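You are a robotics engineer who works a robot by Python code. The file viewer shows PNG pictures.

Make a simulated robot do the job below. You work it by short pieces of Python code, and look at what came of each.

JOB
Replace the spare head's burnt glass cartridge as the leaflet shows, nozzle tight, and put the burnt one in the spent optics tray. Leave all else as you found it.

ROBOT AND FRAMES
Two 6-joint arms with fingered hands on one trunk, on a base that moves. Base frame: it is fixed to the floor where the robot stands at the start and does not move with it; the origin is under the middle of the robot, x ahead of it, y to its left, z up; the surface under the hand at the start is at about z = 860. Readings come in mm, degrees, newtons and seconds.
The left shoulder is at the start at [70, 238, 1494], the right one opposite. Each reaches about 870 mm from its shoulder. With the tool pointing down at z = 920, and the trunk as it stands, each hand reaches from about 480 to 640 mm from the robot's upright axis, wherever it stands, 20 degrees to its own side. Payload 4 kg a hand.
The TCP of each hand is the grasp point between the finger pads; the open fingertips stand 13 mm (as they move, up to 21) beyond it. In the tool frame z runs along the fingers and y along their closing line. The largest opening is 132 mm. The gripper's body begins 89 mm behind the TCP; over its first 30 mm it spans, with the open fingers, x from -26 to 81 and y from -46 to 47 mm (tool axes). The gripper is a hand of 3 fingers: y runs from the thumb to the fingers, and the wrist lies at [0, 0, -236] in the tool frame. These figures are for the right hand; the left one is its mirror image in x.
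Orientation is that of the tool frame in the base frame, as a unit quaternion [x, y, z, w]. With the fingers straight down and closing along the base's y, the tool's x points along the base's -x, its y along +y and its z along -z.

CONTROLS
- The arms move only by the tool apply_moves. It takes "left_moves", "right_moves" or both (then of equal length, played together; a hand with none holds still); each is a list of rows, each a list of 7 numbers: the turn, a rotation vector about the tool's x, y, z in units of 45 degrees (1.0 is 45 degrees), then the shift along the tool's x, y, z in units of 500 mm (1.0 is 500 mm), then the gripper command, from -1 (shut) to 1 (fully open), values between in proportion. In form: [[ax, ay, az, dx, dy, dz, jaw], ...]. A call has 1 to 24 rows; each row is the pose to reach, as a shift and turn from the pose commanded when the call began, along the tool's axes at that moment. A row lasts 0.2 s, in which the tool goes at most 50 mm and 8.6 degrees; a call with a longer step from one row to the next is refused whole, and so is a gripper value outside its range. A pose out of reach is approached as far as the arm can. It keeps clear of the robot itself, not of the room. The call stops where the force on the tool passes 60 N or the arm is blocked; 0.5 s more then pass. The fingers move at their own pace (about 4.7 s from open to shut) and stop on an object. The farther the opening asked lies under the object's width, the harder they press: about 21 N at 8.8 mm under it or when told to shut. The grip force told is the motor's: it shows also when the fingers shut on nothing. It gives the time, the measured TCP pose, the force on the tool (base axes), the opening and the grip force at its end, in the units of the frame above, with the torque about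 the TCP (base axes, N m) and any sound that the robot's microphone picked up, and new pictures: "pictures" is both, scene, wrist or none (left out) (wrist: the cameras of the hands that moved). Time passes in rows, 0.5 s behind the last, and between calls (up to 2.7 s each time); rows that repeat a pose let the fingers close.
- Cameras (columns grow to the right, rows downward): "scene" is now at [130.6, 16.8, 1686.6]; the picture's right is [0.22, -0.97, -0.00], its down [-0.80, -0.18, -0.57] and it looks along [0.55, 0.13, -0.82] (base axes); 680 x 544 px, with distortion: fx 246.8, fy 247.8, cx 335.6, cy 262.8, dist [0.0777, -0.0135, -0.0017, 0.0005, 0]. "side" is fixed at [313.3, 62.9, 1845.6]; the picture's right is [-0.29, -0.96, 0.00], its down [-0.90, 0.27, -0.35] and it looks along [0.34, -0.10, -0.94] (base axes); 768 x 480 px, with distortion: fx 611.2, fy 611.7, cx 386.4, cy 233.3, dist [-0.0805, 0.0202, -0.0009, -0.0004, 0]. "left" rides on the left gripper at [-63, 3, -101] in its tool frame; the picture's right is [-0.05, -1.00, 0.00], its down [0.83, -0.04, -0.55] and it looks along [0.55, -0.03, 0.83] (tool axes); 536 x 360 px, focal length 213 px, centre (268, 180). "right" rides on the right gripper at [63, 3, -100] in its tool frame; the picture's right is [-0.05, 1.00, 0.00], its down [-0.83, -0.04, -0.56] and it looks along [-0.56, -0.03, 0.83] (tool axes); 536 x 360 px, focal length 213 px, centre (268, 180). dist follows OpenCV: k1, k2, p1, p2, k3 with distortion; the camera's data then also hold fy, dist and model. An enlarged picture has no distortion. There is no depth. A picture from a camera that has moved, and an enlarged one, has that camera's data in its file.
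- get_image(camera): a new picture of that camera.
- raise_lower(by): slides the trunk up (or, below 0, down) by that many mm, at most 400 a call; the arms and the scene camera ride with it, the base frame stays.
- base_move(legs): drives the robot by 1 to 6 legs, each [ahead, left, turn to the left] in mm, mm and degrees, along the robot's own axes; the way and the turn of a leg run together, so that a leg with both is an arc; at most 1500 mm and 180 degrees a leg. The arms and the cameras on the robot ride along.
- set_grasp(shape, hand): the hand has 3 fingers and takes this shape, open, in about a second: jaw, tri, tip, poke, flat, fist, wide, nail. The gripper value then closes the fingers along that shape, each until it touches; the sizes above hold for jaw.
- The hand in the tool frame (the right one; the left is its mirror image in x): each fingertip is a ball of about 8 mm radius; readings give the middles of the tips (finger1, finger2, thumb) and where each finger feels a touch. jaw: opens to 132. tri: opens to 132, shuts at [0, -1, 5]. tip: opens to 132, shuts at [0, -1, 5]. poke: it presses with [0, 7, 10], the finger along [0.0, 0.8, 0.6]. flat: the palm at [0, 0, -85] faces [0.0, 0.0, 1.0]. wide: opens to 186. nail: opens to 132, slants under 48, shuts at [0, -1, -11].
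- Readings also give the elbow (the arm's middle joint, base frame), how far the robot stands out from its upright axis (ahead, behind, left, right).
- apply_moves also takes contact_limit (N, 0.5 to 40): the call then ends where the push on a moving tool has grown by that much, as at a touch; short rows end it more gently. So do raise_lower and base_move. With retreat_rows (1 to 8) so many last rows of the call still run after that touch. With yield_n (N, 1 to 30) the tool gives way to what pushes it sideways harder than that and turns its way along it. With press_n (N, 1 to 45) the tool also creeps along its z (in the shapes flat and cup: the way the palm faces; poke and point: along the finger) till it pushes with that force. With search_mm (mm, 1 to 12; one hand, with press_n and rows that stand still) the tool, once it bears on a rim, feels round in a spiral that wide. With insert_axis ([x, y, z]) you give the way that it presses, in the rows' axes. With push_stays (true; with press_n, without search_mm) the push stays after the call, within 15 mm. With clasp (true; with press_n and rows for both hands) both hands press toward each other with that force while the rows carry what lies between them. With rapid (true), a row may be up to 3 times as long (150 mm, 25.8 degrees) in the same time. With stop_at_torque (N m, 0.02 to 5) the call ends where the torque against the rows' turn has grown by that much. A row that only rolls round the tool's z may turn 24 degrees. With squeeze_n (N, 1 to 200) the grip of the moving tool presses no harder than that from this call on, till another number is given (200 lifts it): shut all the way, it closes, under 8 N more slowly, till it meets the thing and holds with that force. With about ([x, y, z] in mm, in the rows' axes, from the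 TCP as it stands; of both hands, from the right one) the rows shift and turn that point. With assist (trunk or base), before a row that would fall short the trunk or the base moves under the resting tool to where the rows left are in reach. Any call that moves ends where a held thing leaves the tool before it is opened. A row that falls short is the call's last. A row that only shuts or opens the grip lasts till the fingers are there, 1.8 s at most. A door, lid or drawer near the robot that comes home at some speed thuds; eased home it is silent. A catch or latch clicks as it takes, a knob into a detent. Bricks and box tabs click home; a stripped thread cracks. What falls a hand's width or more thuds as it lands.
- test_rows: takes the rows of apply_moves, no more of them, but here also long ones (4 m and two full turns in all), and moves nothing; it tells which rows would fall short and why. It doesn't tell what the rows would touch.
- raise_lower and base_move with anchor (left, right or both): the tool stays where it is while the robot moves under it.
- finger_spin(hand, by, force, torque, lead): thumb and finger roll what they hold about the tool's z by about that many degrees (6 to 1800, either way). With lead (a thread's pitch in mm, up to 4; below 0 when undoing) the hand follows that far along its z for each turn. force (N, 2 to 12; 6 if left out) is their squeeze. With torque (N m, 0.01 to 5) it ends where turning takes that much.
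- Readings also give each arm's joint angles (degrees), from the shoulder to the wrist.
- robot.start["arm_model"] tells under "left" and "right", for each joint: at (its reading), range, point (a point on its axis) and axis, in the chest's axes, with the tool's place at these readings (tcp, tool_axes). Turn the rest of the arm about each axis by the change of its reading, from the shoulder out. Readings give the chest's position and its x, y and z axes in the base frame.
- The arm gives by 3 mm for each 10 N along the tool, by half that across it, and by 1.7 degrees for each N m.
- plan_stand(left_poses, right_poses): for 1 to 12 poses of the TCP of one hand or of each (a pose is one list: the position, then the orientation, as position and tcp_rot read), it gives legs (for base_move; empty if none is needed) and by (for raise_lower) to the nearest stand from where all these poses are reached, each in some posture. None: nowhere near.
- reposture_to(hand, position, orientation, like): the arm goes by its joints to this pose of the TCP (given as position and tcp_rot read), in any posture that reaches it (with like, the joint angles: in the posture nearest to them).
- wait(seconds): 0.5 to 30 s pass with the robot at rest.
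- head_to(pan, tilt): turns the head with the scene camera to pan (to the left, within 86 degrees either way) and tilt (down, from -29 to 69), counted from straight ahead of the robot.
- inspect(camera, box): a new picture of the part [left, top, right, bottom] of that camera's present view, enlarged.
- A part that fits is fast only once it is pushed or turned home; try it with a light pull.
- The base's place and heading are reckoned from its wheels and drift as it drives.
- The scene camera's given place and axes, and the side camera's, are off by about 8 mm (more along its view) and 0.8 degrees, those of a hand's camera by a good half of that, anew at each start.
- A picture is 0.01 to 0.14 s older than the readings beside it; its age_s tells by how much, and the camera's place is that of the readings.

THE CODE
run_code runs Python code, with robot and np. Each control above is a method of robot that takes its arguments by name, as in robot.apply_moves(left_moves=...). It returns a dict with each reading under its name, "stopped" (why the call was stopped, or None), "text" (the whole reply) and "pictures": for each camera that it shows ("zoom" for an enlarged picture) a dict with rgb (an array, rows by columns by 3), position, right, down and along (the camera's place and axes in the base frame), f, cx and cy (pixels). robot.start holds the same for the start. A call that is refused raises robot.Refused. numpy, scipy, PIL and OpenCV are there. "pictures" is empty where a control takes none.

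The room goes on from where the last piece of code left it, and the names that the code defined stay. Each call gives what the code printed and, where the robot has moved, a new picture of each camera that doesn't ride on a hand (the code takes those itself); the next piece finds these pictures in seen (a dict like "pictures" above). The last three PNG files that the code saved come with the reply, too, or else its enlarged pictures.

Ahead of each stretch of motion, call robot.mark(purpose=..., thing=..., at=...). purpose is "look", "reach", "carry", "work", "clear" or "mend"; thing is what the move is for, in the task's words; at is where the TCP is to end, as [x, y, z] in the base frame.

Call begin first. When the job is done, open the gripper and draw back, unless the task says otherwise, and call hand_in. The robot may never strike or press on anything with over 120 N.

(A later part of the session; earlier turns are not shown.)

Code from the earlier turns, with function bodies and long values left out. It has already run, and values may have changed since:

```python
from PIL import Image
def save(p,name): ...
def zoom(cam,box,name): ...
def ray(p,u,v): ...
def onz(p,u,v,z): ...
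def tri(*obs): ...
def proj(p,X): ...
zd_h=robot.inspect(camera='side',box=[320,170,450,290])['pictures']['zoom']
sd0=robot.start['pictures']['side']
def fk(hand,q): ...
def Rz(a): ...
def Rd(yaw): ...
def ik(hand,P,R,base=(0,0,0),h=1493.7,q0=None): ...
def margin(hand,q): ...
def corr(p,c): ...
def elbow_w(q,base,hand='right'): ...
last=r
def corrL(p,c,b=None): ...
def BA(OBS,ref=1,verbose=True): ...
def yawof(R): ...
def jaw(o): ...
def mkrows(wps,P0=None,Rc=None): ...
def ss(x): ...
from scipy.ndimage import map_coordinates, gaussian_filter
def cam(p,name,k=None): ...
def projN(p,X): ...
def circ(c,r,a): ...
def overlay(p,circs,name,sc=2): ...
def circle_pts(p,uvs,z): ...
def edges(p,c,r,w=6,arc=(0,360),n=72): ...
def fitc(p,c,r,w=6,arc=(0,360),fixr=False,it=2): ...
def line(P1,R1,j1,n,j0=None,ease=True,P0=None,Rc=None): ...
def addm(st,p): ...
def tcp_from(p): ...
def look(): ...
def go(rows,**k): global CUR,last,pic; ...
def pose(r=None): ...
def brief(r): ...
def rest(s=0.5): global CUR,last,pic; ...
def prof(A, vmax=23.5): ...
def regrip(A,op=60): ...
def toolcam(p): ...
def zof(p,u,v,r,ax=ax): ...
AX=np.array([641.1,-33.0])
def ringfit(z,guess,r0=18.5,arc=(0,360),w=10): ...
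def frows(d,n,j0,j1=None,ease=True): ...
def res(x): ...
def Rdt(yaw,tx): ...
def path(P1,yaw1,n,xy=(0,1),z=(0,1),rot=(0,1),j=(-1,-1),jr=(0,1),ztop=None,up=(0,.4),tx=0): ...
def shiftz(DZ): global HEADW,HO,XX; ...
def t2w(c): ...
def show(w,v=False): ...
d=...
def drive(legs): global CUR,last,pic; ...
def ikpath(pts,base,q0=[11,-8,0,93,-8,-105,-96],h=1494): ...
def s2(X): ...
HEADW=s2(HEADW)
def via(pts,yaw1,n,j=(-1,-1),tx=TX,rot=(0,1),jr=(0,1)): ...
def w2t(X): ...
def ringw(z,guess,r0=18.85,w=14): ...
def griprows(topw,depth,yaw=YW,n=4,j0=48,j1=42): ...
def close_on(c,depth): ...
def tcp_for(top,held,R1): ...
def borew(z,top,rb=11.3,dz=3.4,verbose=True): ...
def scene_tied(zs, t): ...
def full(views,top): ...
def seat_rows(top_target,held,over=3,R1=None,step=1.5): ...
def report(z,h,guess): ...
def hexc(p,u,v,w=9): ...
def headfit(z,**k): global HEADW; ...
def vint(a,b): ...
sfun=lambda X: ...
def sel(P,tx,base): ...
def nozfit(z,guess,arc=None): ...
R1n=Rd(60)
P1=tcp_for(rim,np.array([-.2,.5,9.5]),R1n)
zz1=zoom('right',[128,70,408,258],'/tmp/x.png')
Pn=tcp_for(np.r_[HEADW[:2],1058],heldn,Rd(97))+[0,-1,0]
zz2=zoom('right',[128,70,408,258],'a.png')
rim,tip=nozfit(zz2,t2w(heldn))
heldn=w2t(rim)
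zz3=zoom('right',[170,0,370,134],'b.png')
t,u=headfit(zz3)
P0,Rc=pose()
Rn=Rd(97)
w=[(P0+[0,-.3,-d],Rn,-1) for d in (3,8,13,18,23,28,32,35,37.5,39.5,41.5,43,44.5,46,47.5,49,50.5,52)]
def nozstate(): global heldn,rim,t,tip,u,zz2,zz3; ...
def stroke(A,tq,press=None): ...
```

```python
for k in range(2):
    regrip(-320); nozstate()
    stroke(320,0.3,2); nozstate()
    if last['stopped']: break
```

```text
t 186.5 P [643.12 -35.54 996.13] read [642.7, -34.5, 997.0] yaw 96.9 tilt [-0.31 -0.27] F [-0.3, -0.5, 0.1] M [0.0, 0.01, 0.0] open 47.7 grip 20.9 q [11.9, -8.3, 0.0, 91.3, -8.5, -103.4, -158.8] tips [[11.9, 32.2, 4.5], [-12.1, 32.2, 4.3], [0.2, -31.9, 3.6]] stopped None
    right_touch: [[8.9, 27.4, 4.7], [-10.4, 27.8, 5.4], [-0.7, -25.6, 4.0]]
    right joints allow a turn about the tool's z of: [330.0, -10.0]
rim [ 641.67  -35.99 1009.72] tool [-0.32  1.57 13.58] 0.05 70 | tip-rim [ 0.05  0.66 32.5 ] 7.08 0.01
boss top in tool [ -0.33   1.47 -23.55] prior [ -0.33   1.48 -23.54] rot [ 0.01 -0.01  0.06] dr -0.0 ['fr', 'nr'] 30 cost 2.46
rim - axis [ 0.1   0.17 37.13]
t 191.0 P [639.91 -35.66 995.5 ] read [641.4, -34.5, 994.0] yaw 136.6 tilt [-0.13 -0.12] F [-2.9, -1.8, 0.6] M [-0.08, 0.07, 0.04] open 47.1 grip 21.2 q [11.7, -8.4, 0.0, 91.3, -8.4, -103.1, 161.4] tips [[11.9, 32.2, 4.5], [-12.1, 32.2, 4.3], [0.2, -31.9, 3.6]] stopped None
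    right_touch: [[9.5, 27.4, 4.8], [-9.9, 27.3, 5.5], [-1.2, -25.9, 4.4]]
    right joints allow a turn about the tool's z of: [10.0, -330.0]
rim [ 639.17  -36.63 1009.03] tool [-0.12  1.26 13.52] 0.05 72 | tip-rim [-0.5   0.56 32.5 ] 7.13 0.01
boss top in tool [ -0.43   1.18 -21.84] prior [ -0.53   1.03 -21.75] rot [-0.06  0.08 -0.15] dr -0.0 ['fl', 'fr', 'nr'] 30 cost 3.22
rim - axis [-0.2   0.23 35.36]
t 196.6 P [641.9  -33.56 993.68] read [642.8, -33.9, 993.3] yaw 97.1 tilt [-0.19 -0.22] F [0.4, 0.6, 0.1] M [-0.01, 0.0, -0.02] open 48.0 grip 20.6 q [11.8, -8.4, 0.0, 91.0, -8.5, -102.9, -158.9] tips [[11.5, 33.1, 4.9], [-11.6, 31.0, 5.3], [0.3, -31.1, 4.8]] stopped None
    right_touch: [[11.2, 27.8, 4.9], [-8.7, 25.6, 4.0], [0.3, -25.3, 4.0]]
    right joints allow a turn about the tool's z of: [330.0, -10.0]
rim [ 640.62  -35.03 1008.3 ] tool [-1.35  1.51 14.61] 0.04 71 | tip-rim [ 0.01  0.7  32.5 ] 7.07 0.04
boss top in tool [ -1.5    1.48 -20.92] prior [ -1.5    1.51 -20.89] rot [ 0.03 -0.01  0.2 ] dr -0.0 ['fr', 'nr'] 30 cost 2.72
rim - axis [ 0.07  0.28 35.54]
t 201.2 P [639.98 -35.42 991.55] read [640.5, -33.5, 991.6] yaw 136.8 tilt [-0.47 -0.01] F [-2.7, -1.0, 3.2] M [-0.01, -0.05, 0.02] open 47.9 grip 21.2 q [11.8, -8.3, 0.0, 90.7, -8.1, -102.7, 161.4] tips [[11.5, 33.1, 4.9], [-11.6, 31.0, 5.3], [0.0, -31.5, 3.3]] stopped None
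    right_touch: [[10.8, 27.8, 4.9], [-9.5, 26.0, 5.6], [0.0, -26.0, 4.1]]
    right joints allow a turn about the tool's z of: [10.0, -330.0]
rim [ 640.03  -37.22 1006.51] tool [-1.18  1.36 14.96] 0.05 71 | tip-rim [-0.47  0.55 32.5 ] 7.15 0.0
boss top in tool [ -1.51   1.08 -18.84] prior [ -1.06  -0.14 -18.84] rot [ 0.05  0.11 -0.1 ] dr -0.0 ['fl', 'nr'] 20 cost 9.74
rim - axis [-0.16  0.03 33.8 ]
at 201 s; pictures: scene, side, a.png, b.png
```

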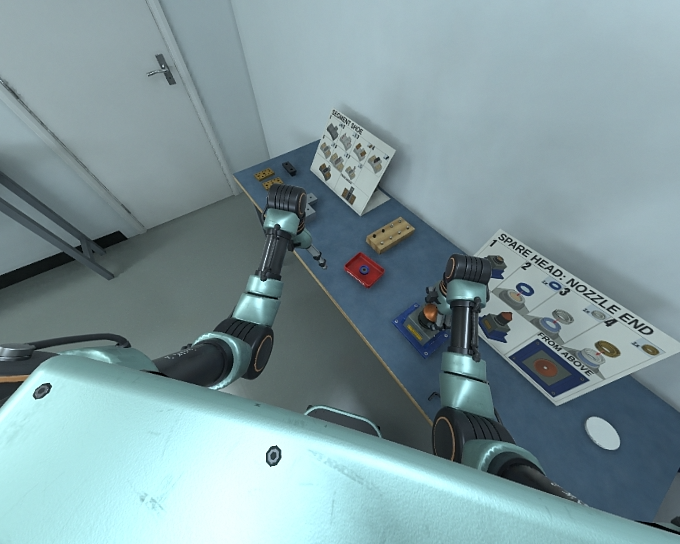

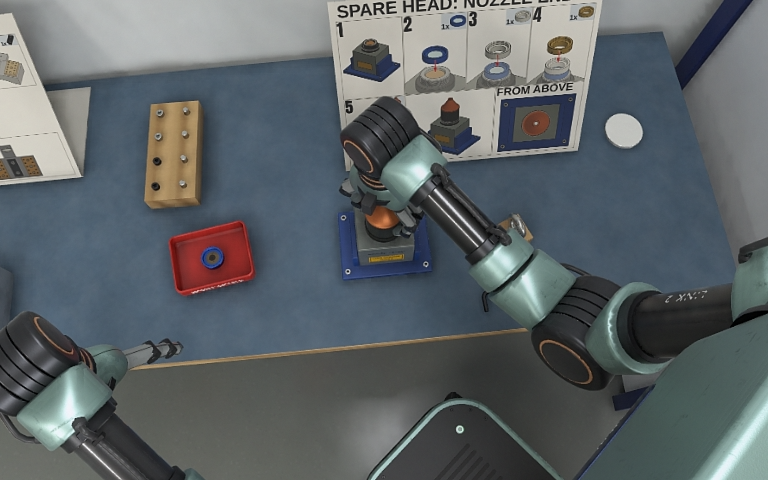

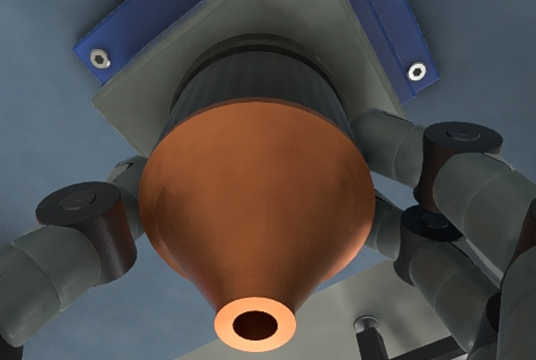

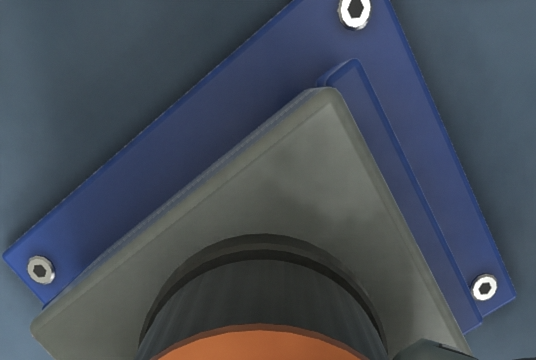

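```python
regrip(-250); nozstate(); q7a=last['right_joint angles'][6]
ab=[float(-heldn[0]*.7),float(heldn[1]*.7),0.]
go([[0,0,a/45,0,0,0,-1] for a in np.cumsum([8,14,14,14,12,10]+[9]*18)],about=ab,stop_at_torque=0.22)
print('turned',last['right_joint angles'][6]-q7a); nozstate()
```

```text
t 206.4 P [641.33 -33.56 991.01] read [641.9, -33.4, 989.6] yaw 27.0 tilt [-0.17 -0.04] F [0.1, -0.8, -0.8] M [0.05, 0.05, 0.0] open 48.0 grip 21.0 q [11.7, -8.4, 0.0, 90.6, -8.3, -102.2, -88.6] tips [[12.2, 29.4, 4.6], [-12.6, 28.0, 4.5], [0.0, -34.4, 3.3]] stopped None
    right_touch: [[9.7, 23.9, 5.2], [-8.1, 23.8, 5.4], [-1.8, -29.8, 4.4]]
    right joints allow a turn about the tool's z of: [260.0, -80.0]
rim [ 643.42  -33.15 1001.11] tool [ 2.02 -0.58 10.11] 0.14 39 | tip-rim [ 4.16  0.01 32.5 ] 6.36 0.11
boss top in tool [ -1.66  -2.06 -17.04] prior [ -1.64  -2.09 -17.05] rot [-0.12  0.11  0.14] dr -0.0 ['fr', 'nl'] 30 cost 2.52
rim - axis [ 2.69  3.01 27.14]
t 209.3 P [643.55 -36.31 989.4 ] read [643.6, -37.9, 990.1] yaw -86.7 tilt [ 0.03 -0.36] F [0.2, -4.8, -0.2] M [0.0, -0.01, -0.22] open 48.0 grip 21.5 q [11.7, -7.9, 0.0, 90.4, -8.3, -102.1, 24.9] tips [[11.6, 27.7, 5.2], [-12.6, 28.0, 4.5], [0.5, -36.7, 4.0]] stopped stopped in row 12 (right hand): the torque grew by the amount asked; the commanded pose is now the measured one
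    right_touch: [[8.6, 23.1, 5.5], [-9.1, 23.7, 4.9], [-0.1, -29.7, 4.2]]
    right joints allow a turn about the tool's z of: [140.0, -190.0]
    stopped in row 12 (right hand): the torque grew by the amount asked; the commanded pose is now the measured one
turned 113.5
rim [642.2  -39.45 999.37] tool [ 3.12 -1.53  9.95] 0.14 41 | tip-rim [-0.7  -5.26 32.5 ] 6.4 0.1
boss top in tool [ -0.96  -2.64 -15.67] prior [ -0.97  -2.6  -15.65] rot [-0.08 -0.15  0.1 ] dr 0.0 ['fl', 'nl'] 28 cost 2.79
rim - axis [ 1.33 -3.84 25.64]
at 209 s; pictures: scene, side, a.png, b.png
```

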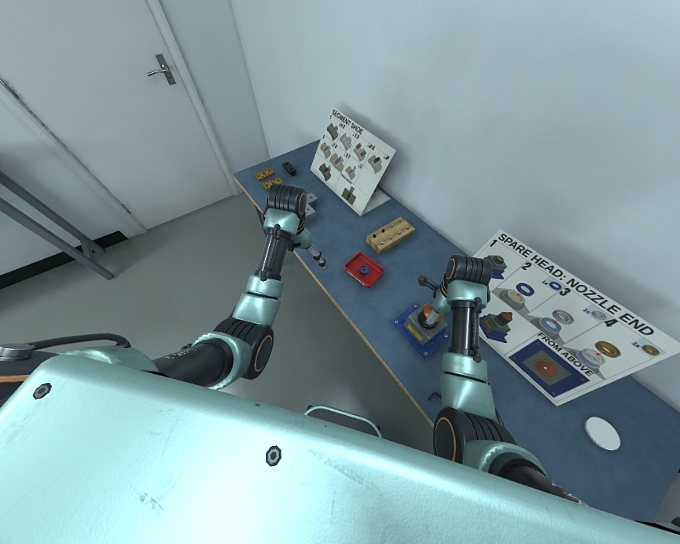

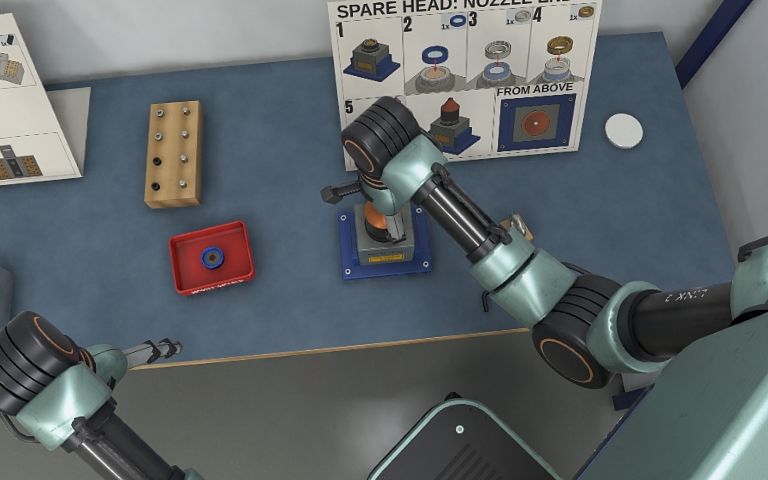

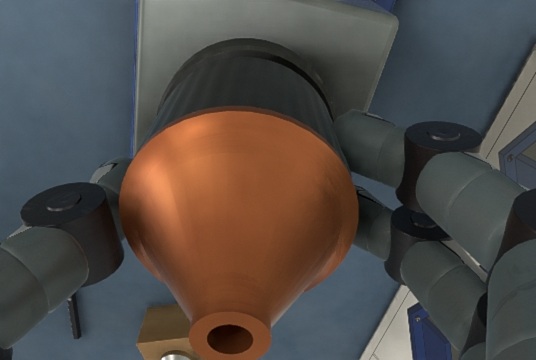

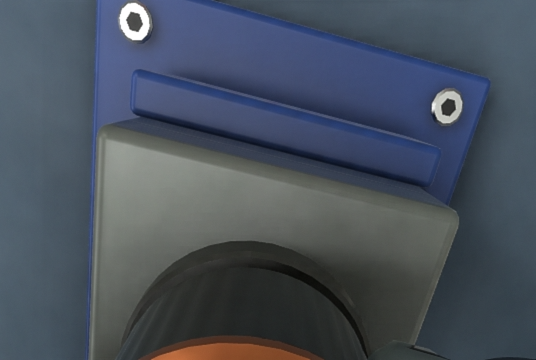

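```python
ab=[1.0,-2.6,0.]; q7b=last['right_joint angles'][6]
go([[0,0,a/45,0,0,0,-1] for a in np.arange(1.5,12.1,1.5)],about=ab,stop_at_torque=0.85)
print('turned',last['right_joint angles'][6]-q7b)
heldn=np.array([-1,-2.6,17.]); nozstate()
```

```text
t 211.2 P [643.51 -37.32 990.54] read [643.5, -38.4, 990.1] yaw -97.5 tilt [-0.09 -0.39] F [-1.1, -2.7, -0.4] M [-0.03, -0.03, 0.35] open 47.9 grip 21.1 q [11.8, -7.9, 0.0, 90.4, -8.3, -102.2, 35.7] tips [[11.6, 27.7, 5.2], [-12.6, 28.0, 4.5], [0.5, -36.7, 4.0]] stopped None
    right_touch: [[9.1, 22.4, 5.3], [-8.9, 22.9, 4.9], [-0.1, -29.9, 4.0]]
    right joints allow a turn about the tool's z of: [130.0, -200.0]
turned 10.800000000000004
rim [ 640.7   -36.63 1007.42] tool [-0.21 -2.89 16.88] 0.04 72 | tip-rim [-0.2  -0.76 32.5 ] 7.13 0.01
boss top in tool [ -0.92  -2.69 -15.5 ] prior [ -0.86  -2.68 -15.65] rot [-0.08 -0.26  0.03] dr 0.0 ['fl', 'nl'] 27 cost 1.67
rim - axis [-0.24 -0.46 32.39]
at 211 s; pictures: scene, side, a.png, b.png
```

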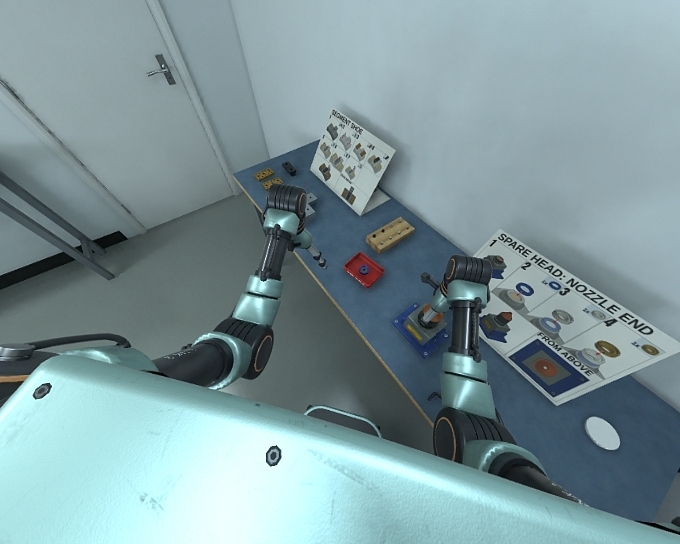

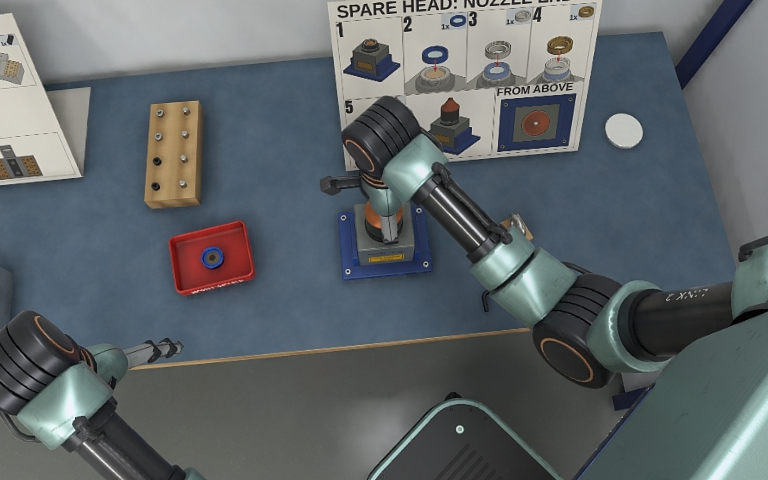

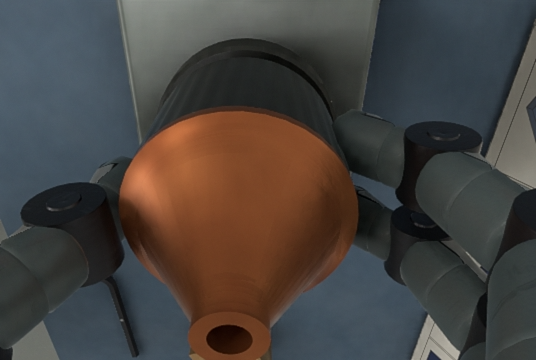

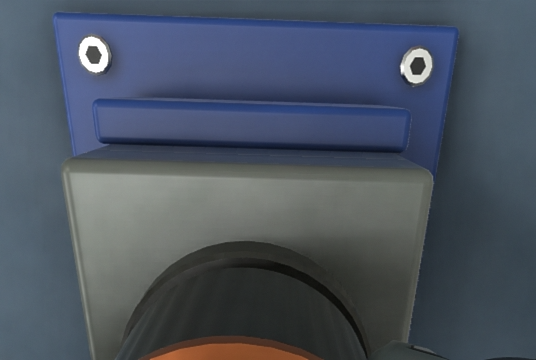

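```python
q7b=last['right_joint angles'][6]
zk0=zoom('right',[203,85,323,165],'/tmp/k0.png')
go([[0,0,a/45,0,0,0,-1] for a in np.arange(2,24.1,2)],about=ab,stop_at_torque=0.3)
print('turned',last['right_joint angles'][6]-q7b)
zk1=zoom('right',[203,85,323,165],'/tmp/k1.png')
im=np.vstack([np.asarray(z['rgb'])[30:220] for z in(zk0,zk1)]).astype(float)
Image.fromarray(np.clip(im*3,0,255).astype(np.uint8)).resize((1072,760)).save('a.png')
```

```text
t 212.8 P [644.17 -36.08 989.92] read [642.3, -36.2, 988.2] yaw -104.2 tilt [-0.03 -0.39] F [0.2, -0.5, -0.2] M [-0.01, -0.04, 0.31] open 47.5 grip 21.1 q [11.8, -8.1, 0.0, 90.3, -8.4, -102.2, 42.5] tips [[11.7, 26.9, 4.9], [-12.6, 28.0, 4.5], [0.5, -36.7, 4.0]] stopped stopped in row 5 (right hand): the torque grew by the amount asked; the commanded pose is now the measured one
    right_touch: [[9.2, 22.8, 5.6], [-8.5, 24.4, 4.8], [-0.2, -29.9, 4.2]]
    right joints allow a turn about the tool's z of: [130.0, -210.0]
    stopped in row 5 (right hand): the torque grew by the amount asked; the commanded pose is now the measured one
turned 6.799999999999997
at 213 s; pictures: scene, side, k0.png, k1.png, a.png
```

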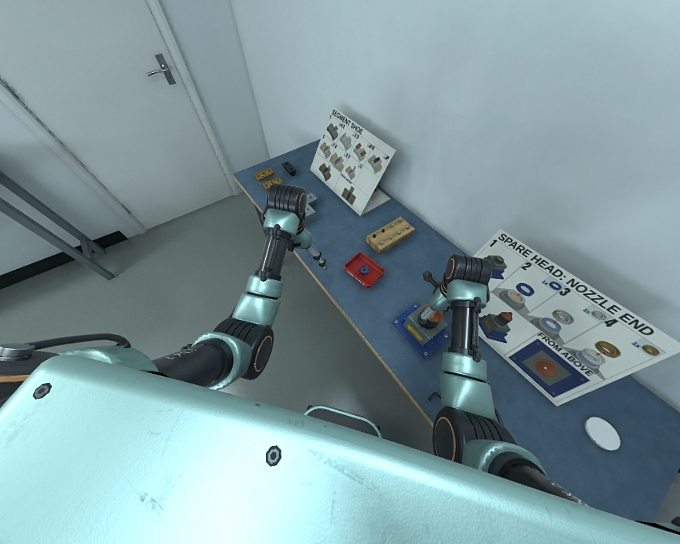

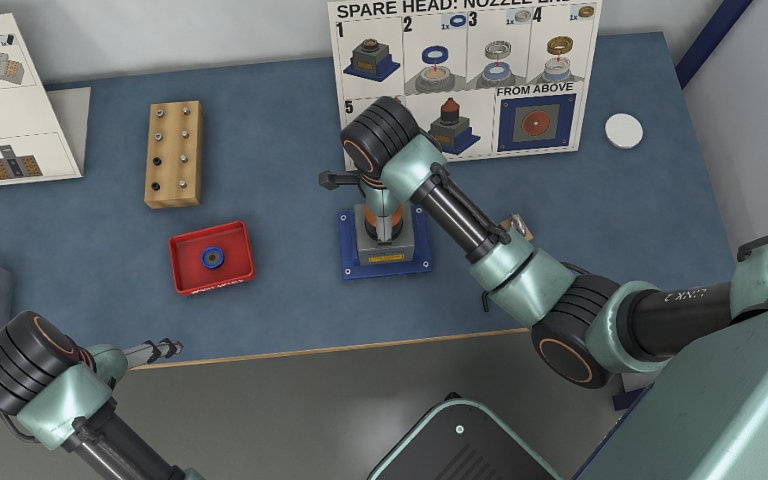

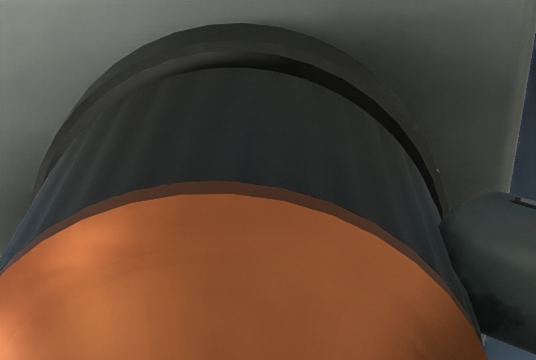

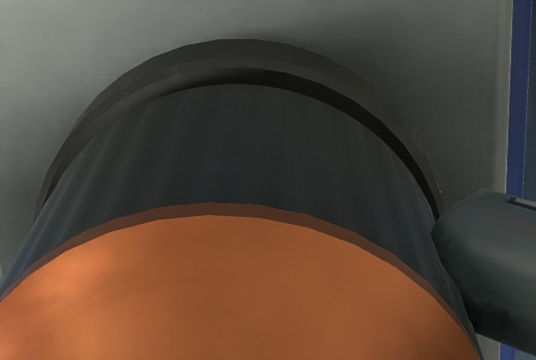

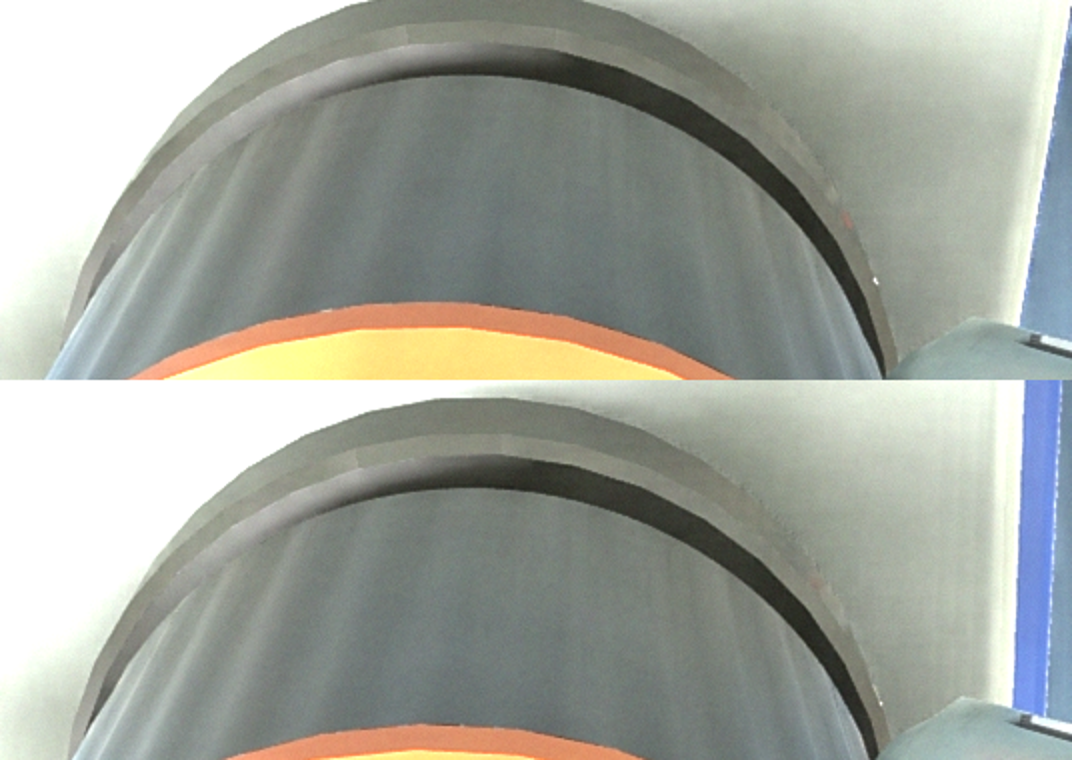

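```python
robot.mark(purpose='clear',thing='nozzle',at=[640,-215,1085])
P0,Rc=pose()
w=[(P0,Rc,jaw(70))]+via([P0+[0,0,62],P0+[0,-60,82],(640,-215,1085)],-60,12,j=(jaw(70),1),tx=0,rot=(.4,1)); show(w,True)
go(mkrows(w))
zf_sd=zoom('side',[320,170,450,290],'a.png'); zf_t=zoom('side',[150,210,280,305],'b.png')
for z in (zd_h,zf_sd):
    p=cam(z,'side',0); print(fitc(p,(*AX,1040),7,w=5,it=3),fitc(p,(*AX,1007),28,w=5,it=3))
sd1=robot.get_image(camera='side')['pictures']['side']
d=np.abs(gaussian_filter(np.asarray(sd1['rgb']).astype(float)-np.asarray(sd0['rgb']),(1,1,0))).max(-1)
Image.fromarray(np.clip(d*4,0,255).astype(np.uint8)).save('c.png')
```

```text
[644. -36. 990.] -104 70 | [644. -36. 998.] -104 75 | [ 644.  -36. 1016.] -104 80 | [ 644.  -36. 1037.] -104 86 | [ 644.  -36. 1053.] -104 91 | [ 644.  -58. 1064.] -103 96 | [ 644.  -93. 1071.] -98 101 | [ 644. -122. 1076.] -92 106 | [ 643. -149. 1080.] -85 111 | [ 642. -174. 1083.] -78 116 | [ 641. -194. 1084.] -71 122 | [ 640. -208. 1085.] -65 127 | [ 640. -215. 1085.] -60 132 | 
Traceback (most recent call last):
  File "code78", line 3, in <module>
    w=[(P0,Rc,jaw(70))]+via([P0+[0,0,62],P0+[0,-60,82],(640,-215,1085)],-60,12,j=(jaw(70),1),tx=0,rot=(.4,1)); show(w,True)
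                                                                                                               ~~~~^^^^^^^^
  File "code47", line 6, in show
    assert t.startswith('every row'),t
           ~~~~~~~~~~~~^^^^^^^^^^^^^
AssertionError: right hand would fall short: row 6, 7, 8, 9, 10, 11, 12, 13 (row 6: joint 5 at its end (1 is at the shoulder); short by 4.0 mm and 0.0 degrees; another posture of the arm reaches the last pose; with assist the robot looks for a place from which the rows are in reach)
right fingertips at the last pose, as now bent (base frame): [[655.0, -191.0, 1079.0], [668.0, -211.0, 1079.0], [606.0, -232.0, 1080.0]]
at 213 s; pictures: scene, side
```

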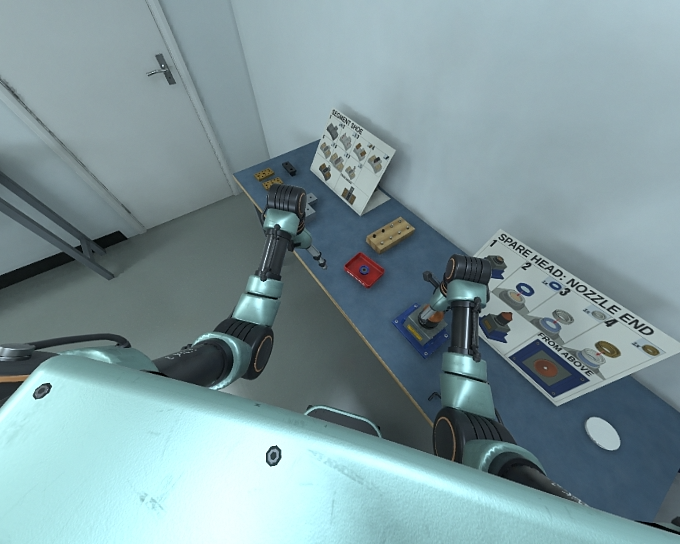

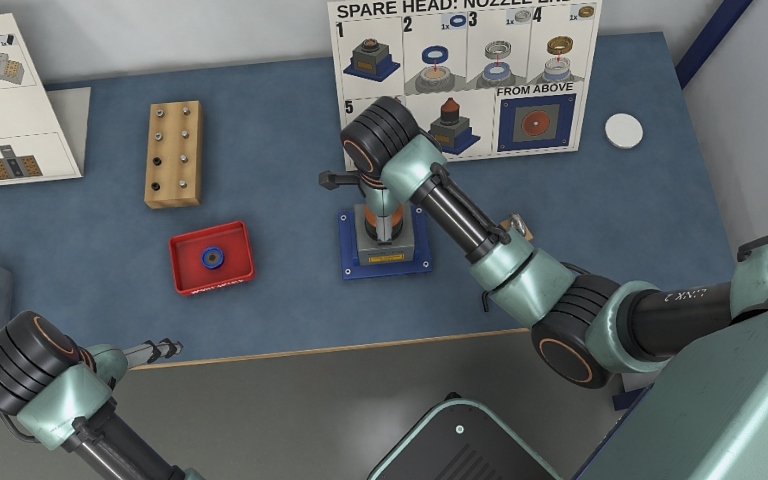

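```python
robot.mark(purpose='clear',thing='nozzle',at=[645,-240,1048])
w=[(P0,Rc,jaw(70))]+via([P0+[0,0,45],P0+[-3,-55,56],(645,-240,1048)],-104,12,j=(jaw(70),1),tx=0); show(w,True)
go(mkrows(w))
zf_sd=zoom('side',[320,170,450,290],'a.png'); zf_t=zoom('side',[150,210,280,305],'b.png')
for z in (zd_h,zf_sd):
    p=cam(z,'side',0); print(fitc(p,(*AX,1040),7,w=5,it=3),fitc(p,(*AX,1007),28,w=5,it=3))
sd1=robot.get_image(camera='side')['pictures']['side']
d=np.abs(gaussian_filter(np.asarray(sd1['rgb']).astype(float)-np.asarray(sd0['rgb']),(1,1,0))).max(-1)
Image.fromarray(np.clip(d*4,0,255).astype(np.uint8)).save('c.png')
```

```text
[644. -36. 990.] -104 70 | [644. -36. 999.] -104 75 | [ 644.  -36. 1016.] -104 80 | [ 644.  -36. 1033.] -104 86 | [ 643.  -49. 1041.] -104 91 | [ 641.  -85. 1046.] -104 96 | [ 641. -115. 1047.] -104 101 | [ 641. -144. 1047.] -104 106 | [ 642. -173. 1048.] -104 111 | [ 643. -198. 1048.] -104 116 | [ 644. -219. 1048.] -104 122 | [ 645. -233. 1048.] -104 127 | [ 645. -240. 1048.] -104 132 | 
t 217.2 P [ 641.39 -238.78 1047.73] read [641.7, -237.2, 1047.8] yaw -104.8 tilt [ 0.01 -0.22] F [0.5, -1.0, -0.3] M [-0.02, 0.04, 0.03] open 131.9 grip 0.1 q [-5.9, 35.6, 0.0, 114.4, 36.4, -103.8, 57.4] tips [[12.1, 74.2, 5.7], [-11.7, 73.7, 6.0], [0.0, -75.5, 3.8]] stopped None
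    right joints allow a turn about the tool's z of: [110.0, -230.0]
(array([ 641.2 ,  -33.07, 1040.  ]), 7.0, 0.03, 72) (array([ 641.27,  -33.12, 1007.  ]), 27.9, 0.05, 71)
(array([ 641.22,  -33.07, 1040.  ]), 7.01, 0.03, 72) (array([ 641.28,  -33.14, 1007.  ]), 27.9, 0.05, 71)
at 217 s; pictures: scene, side, a.png, b.png, c.png
```

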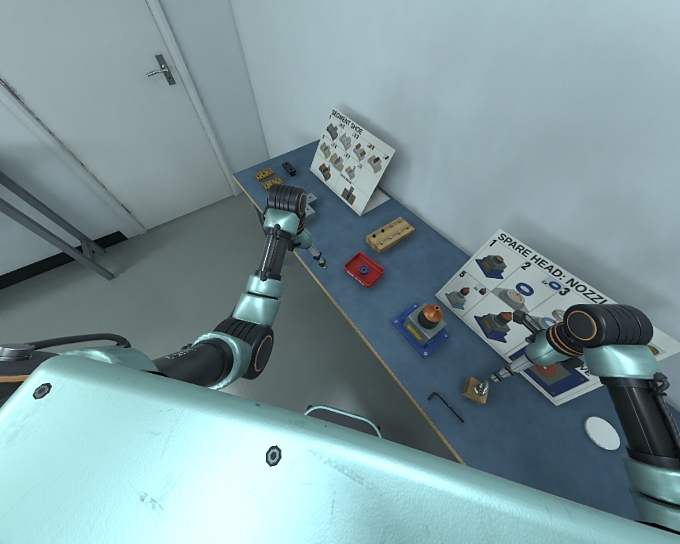

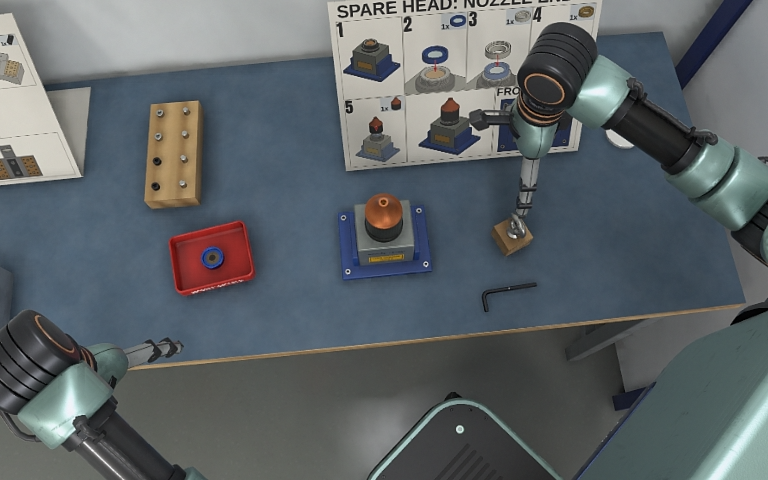

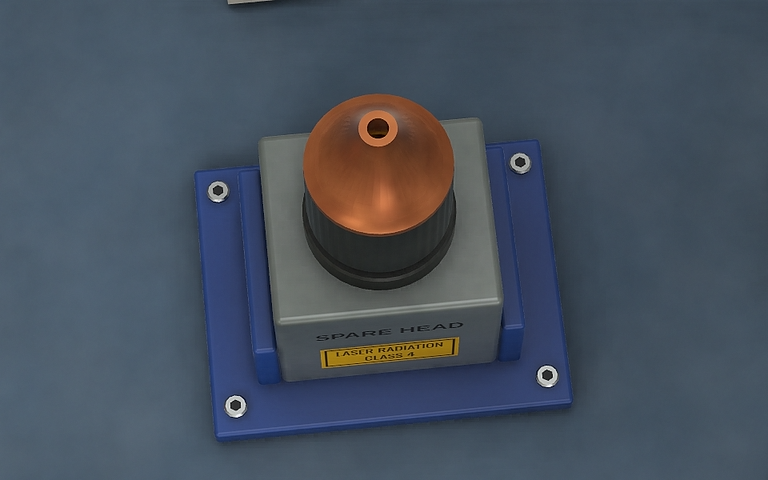

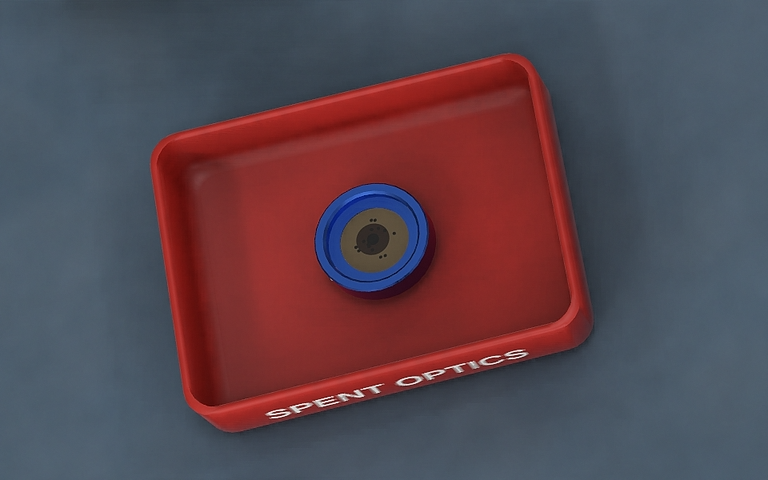

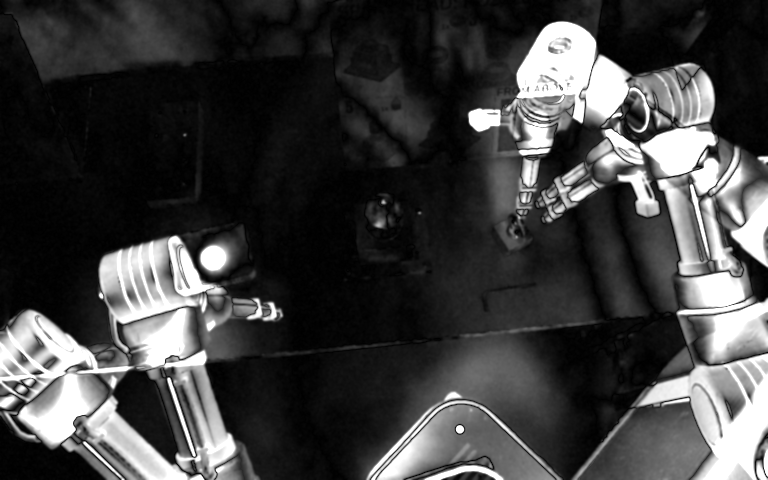

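Request:
hand_in()

```text
Handed in.
```

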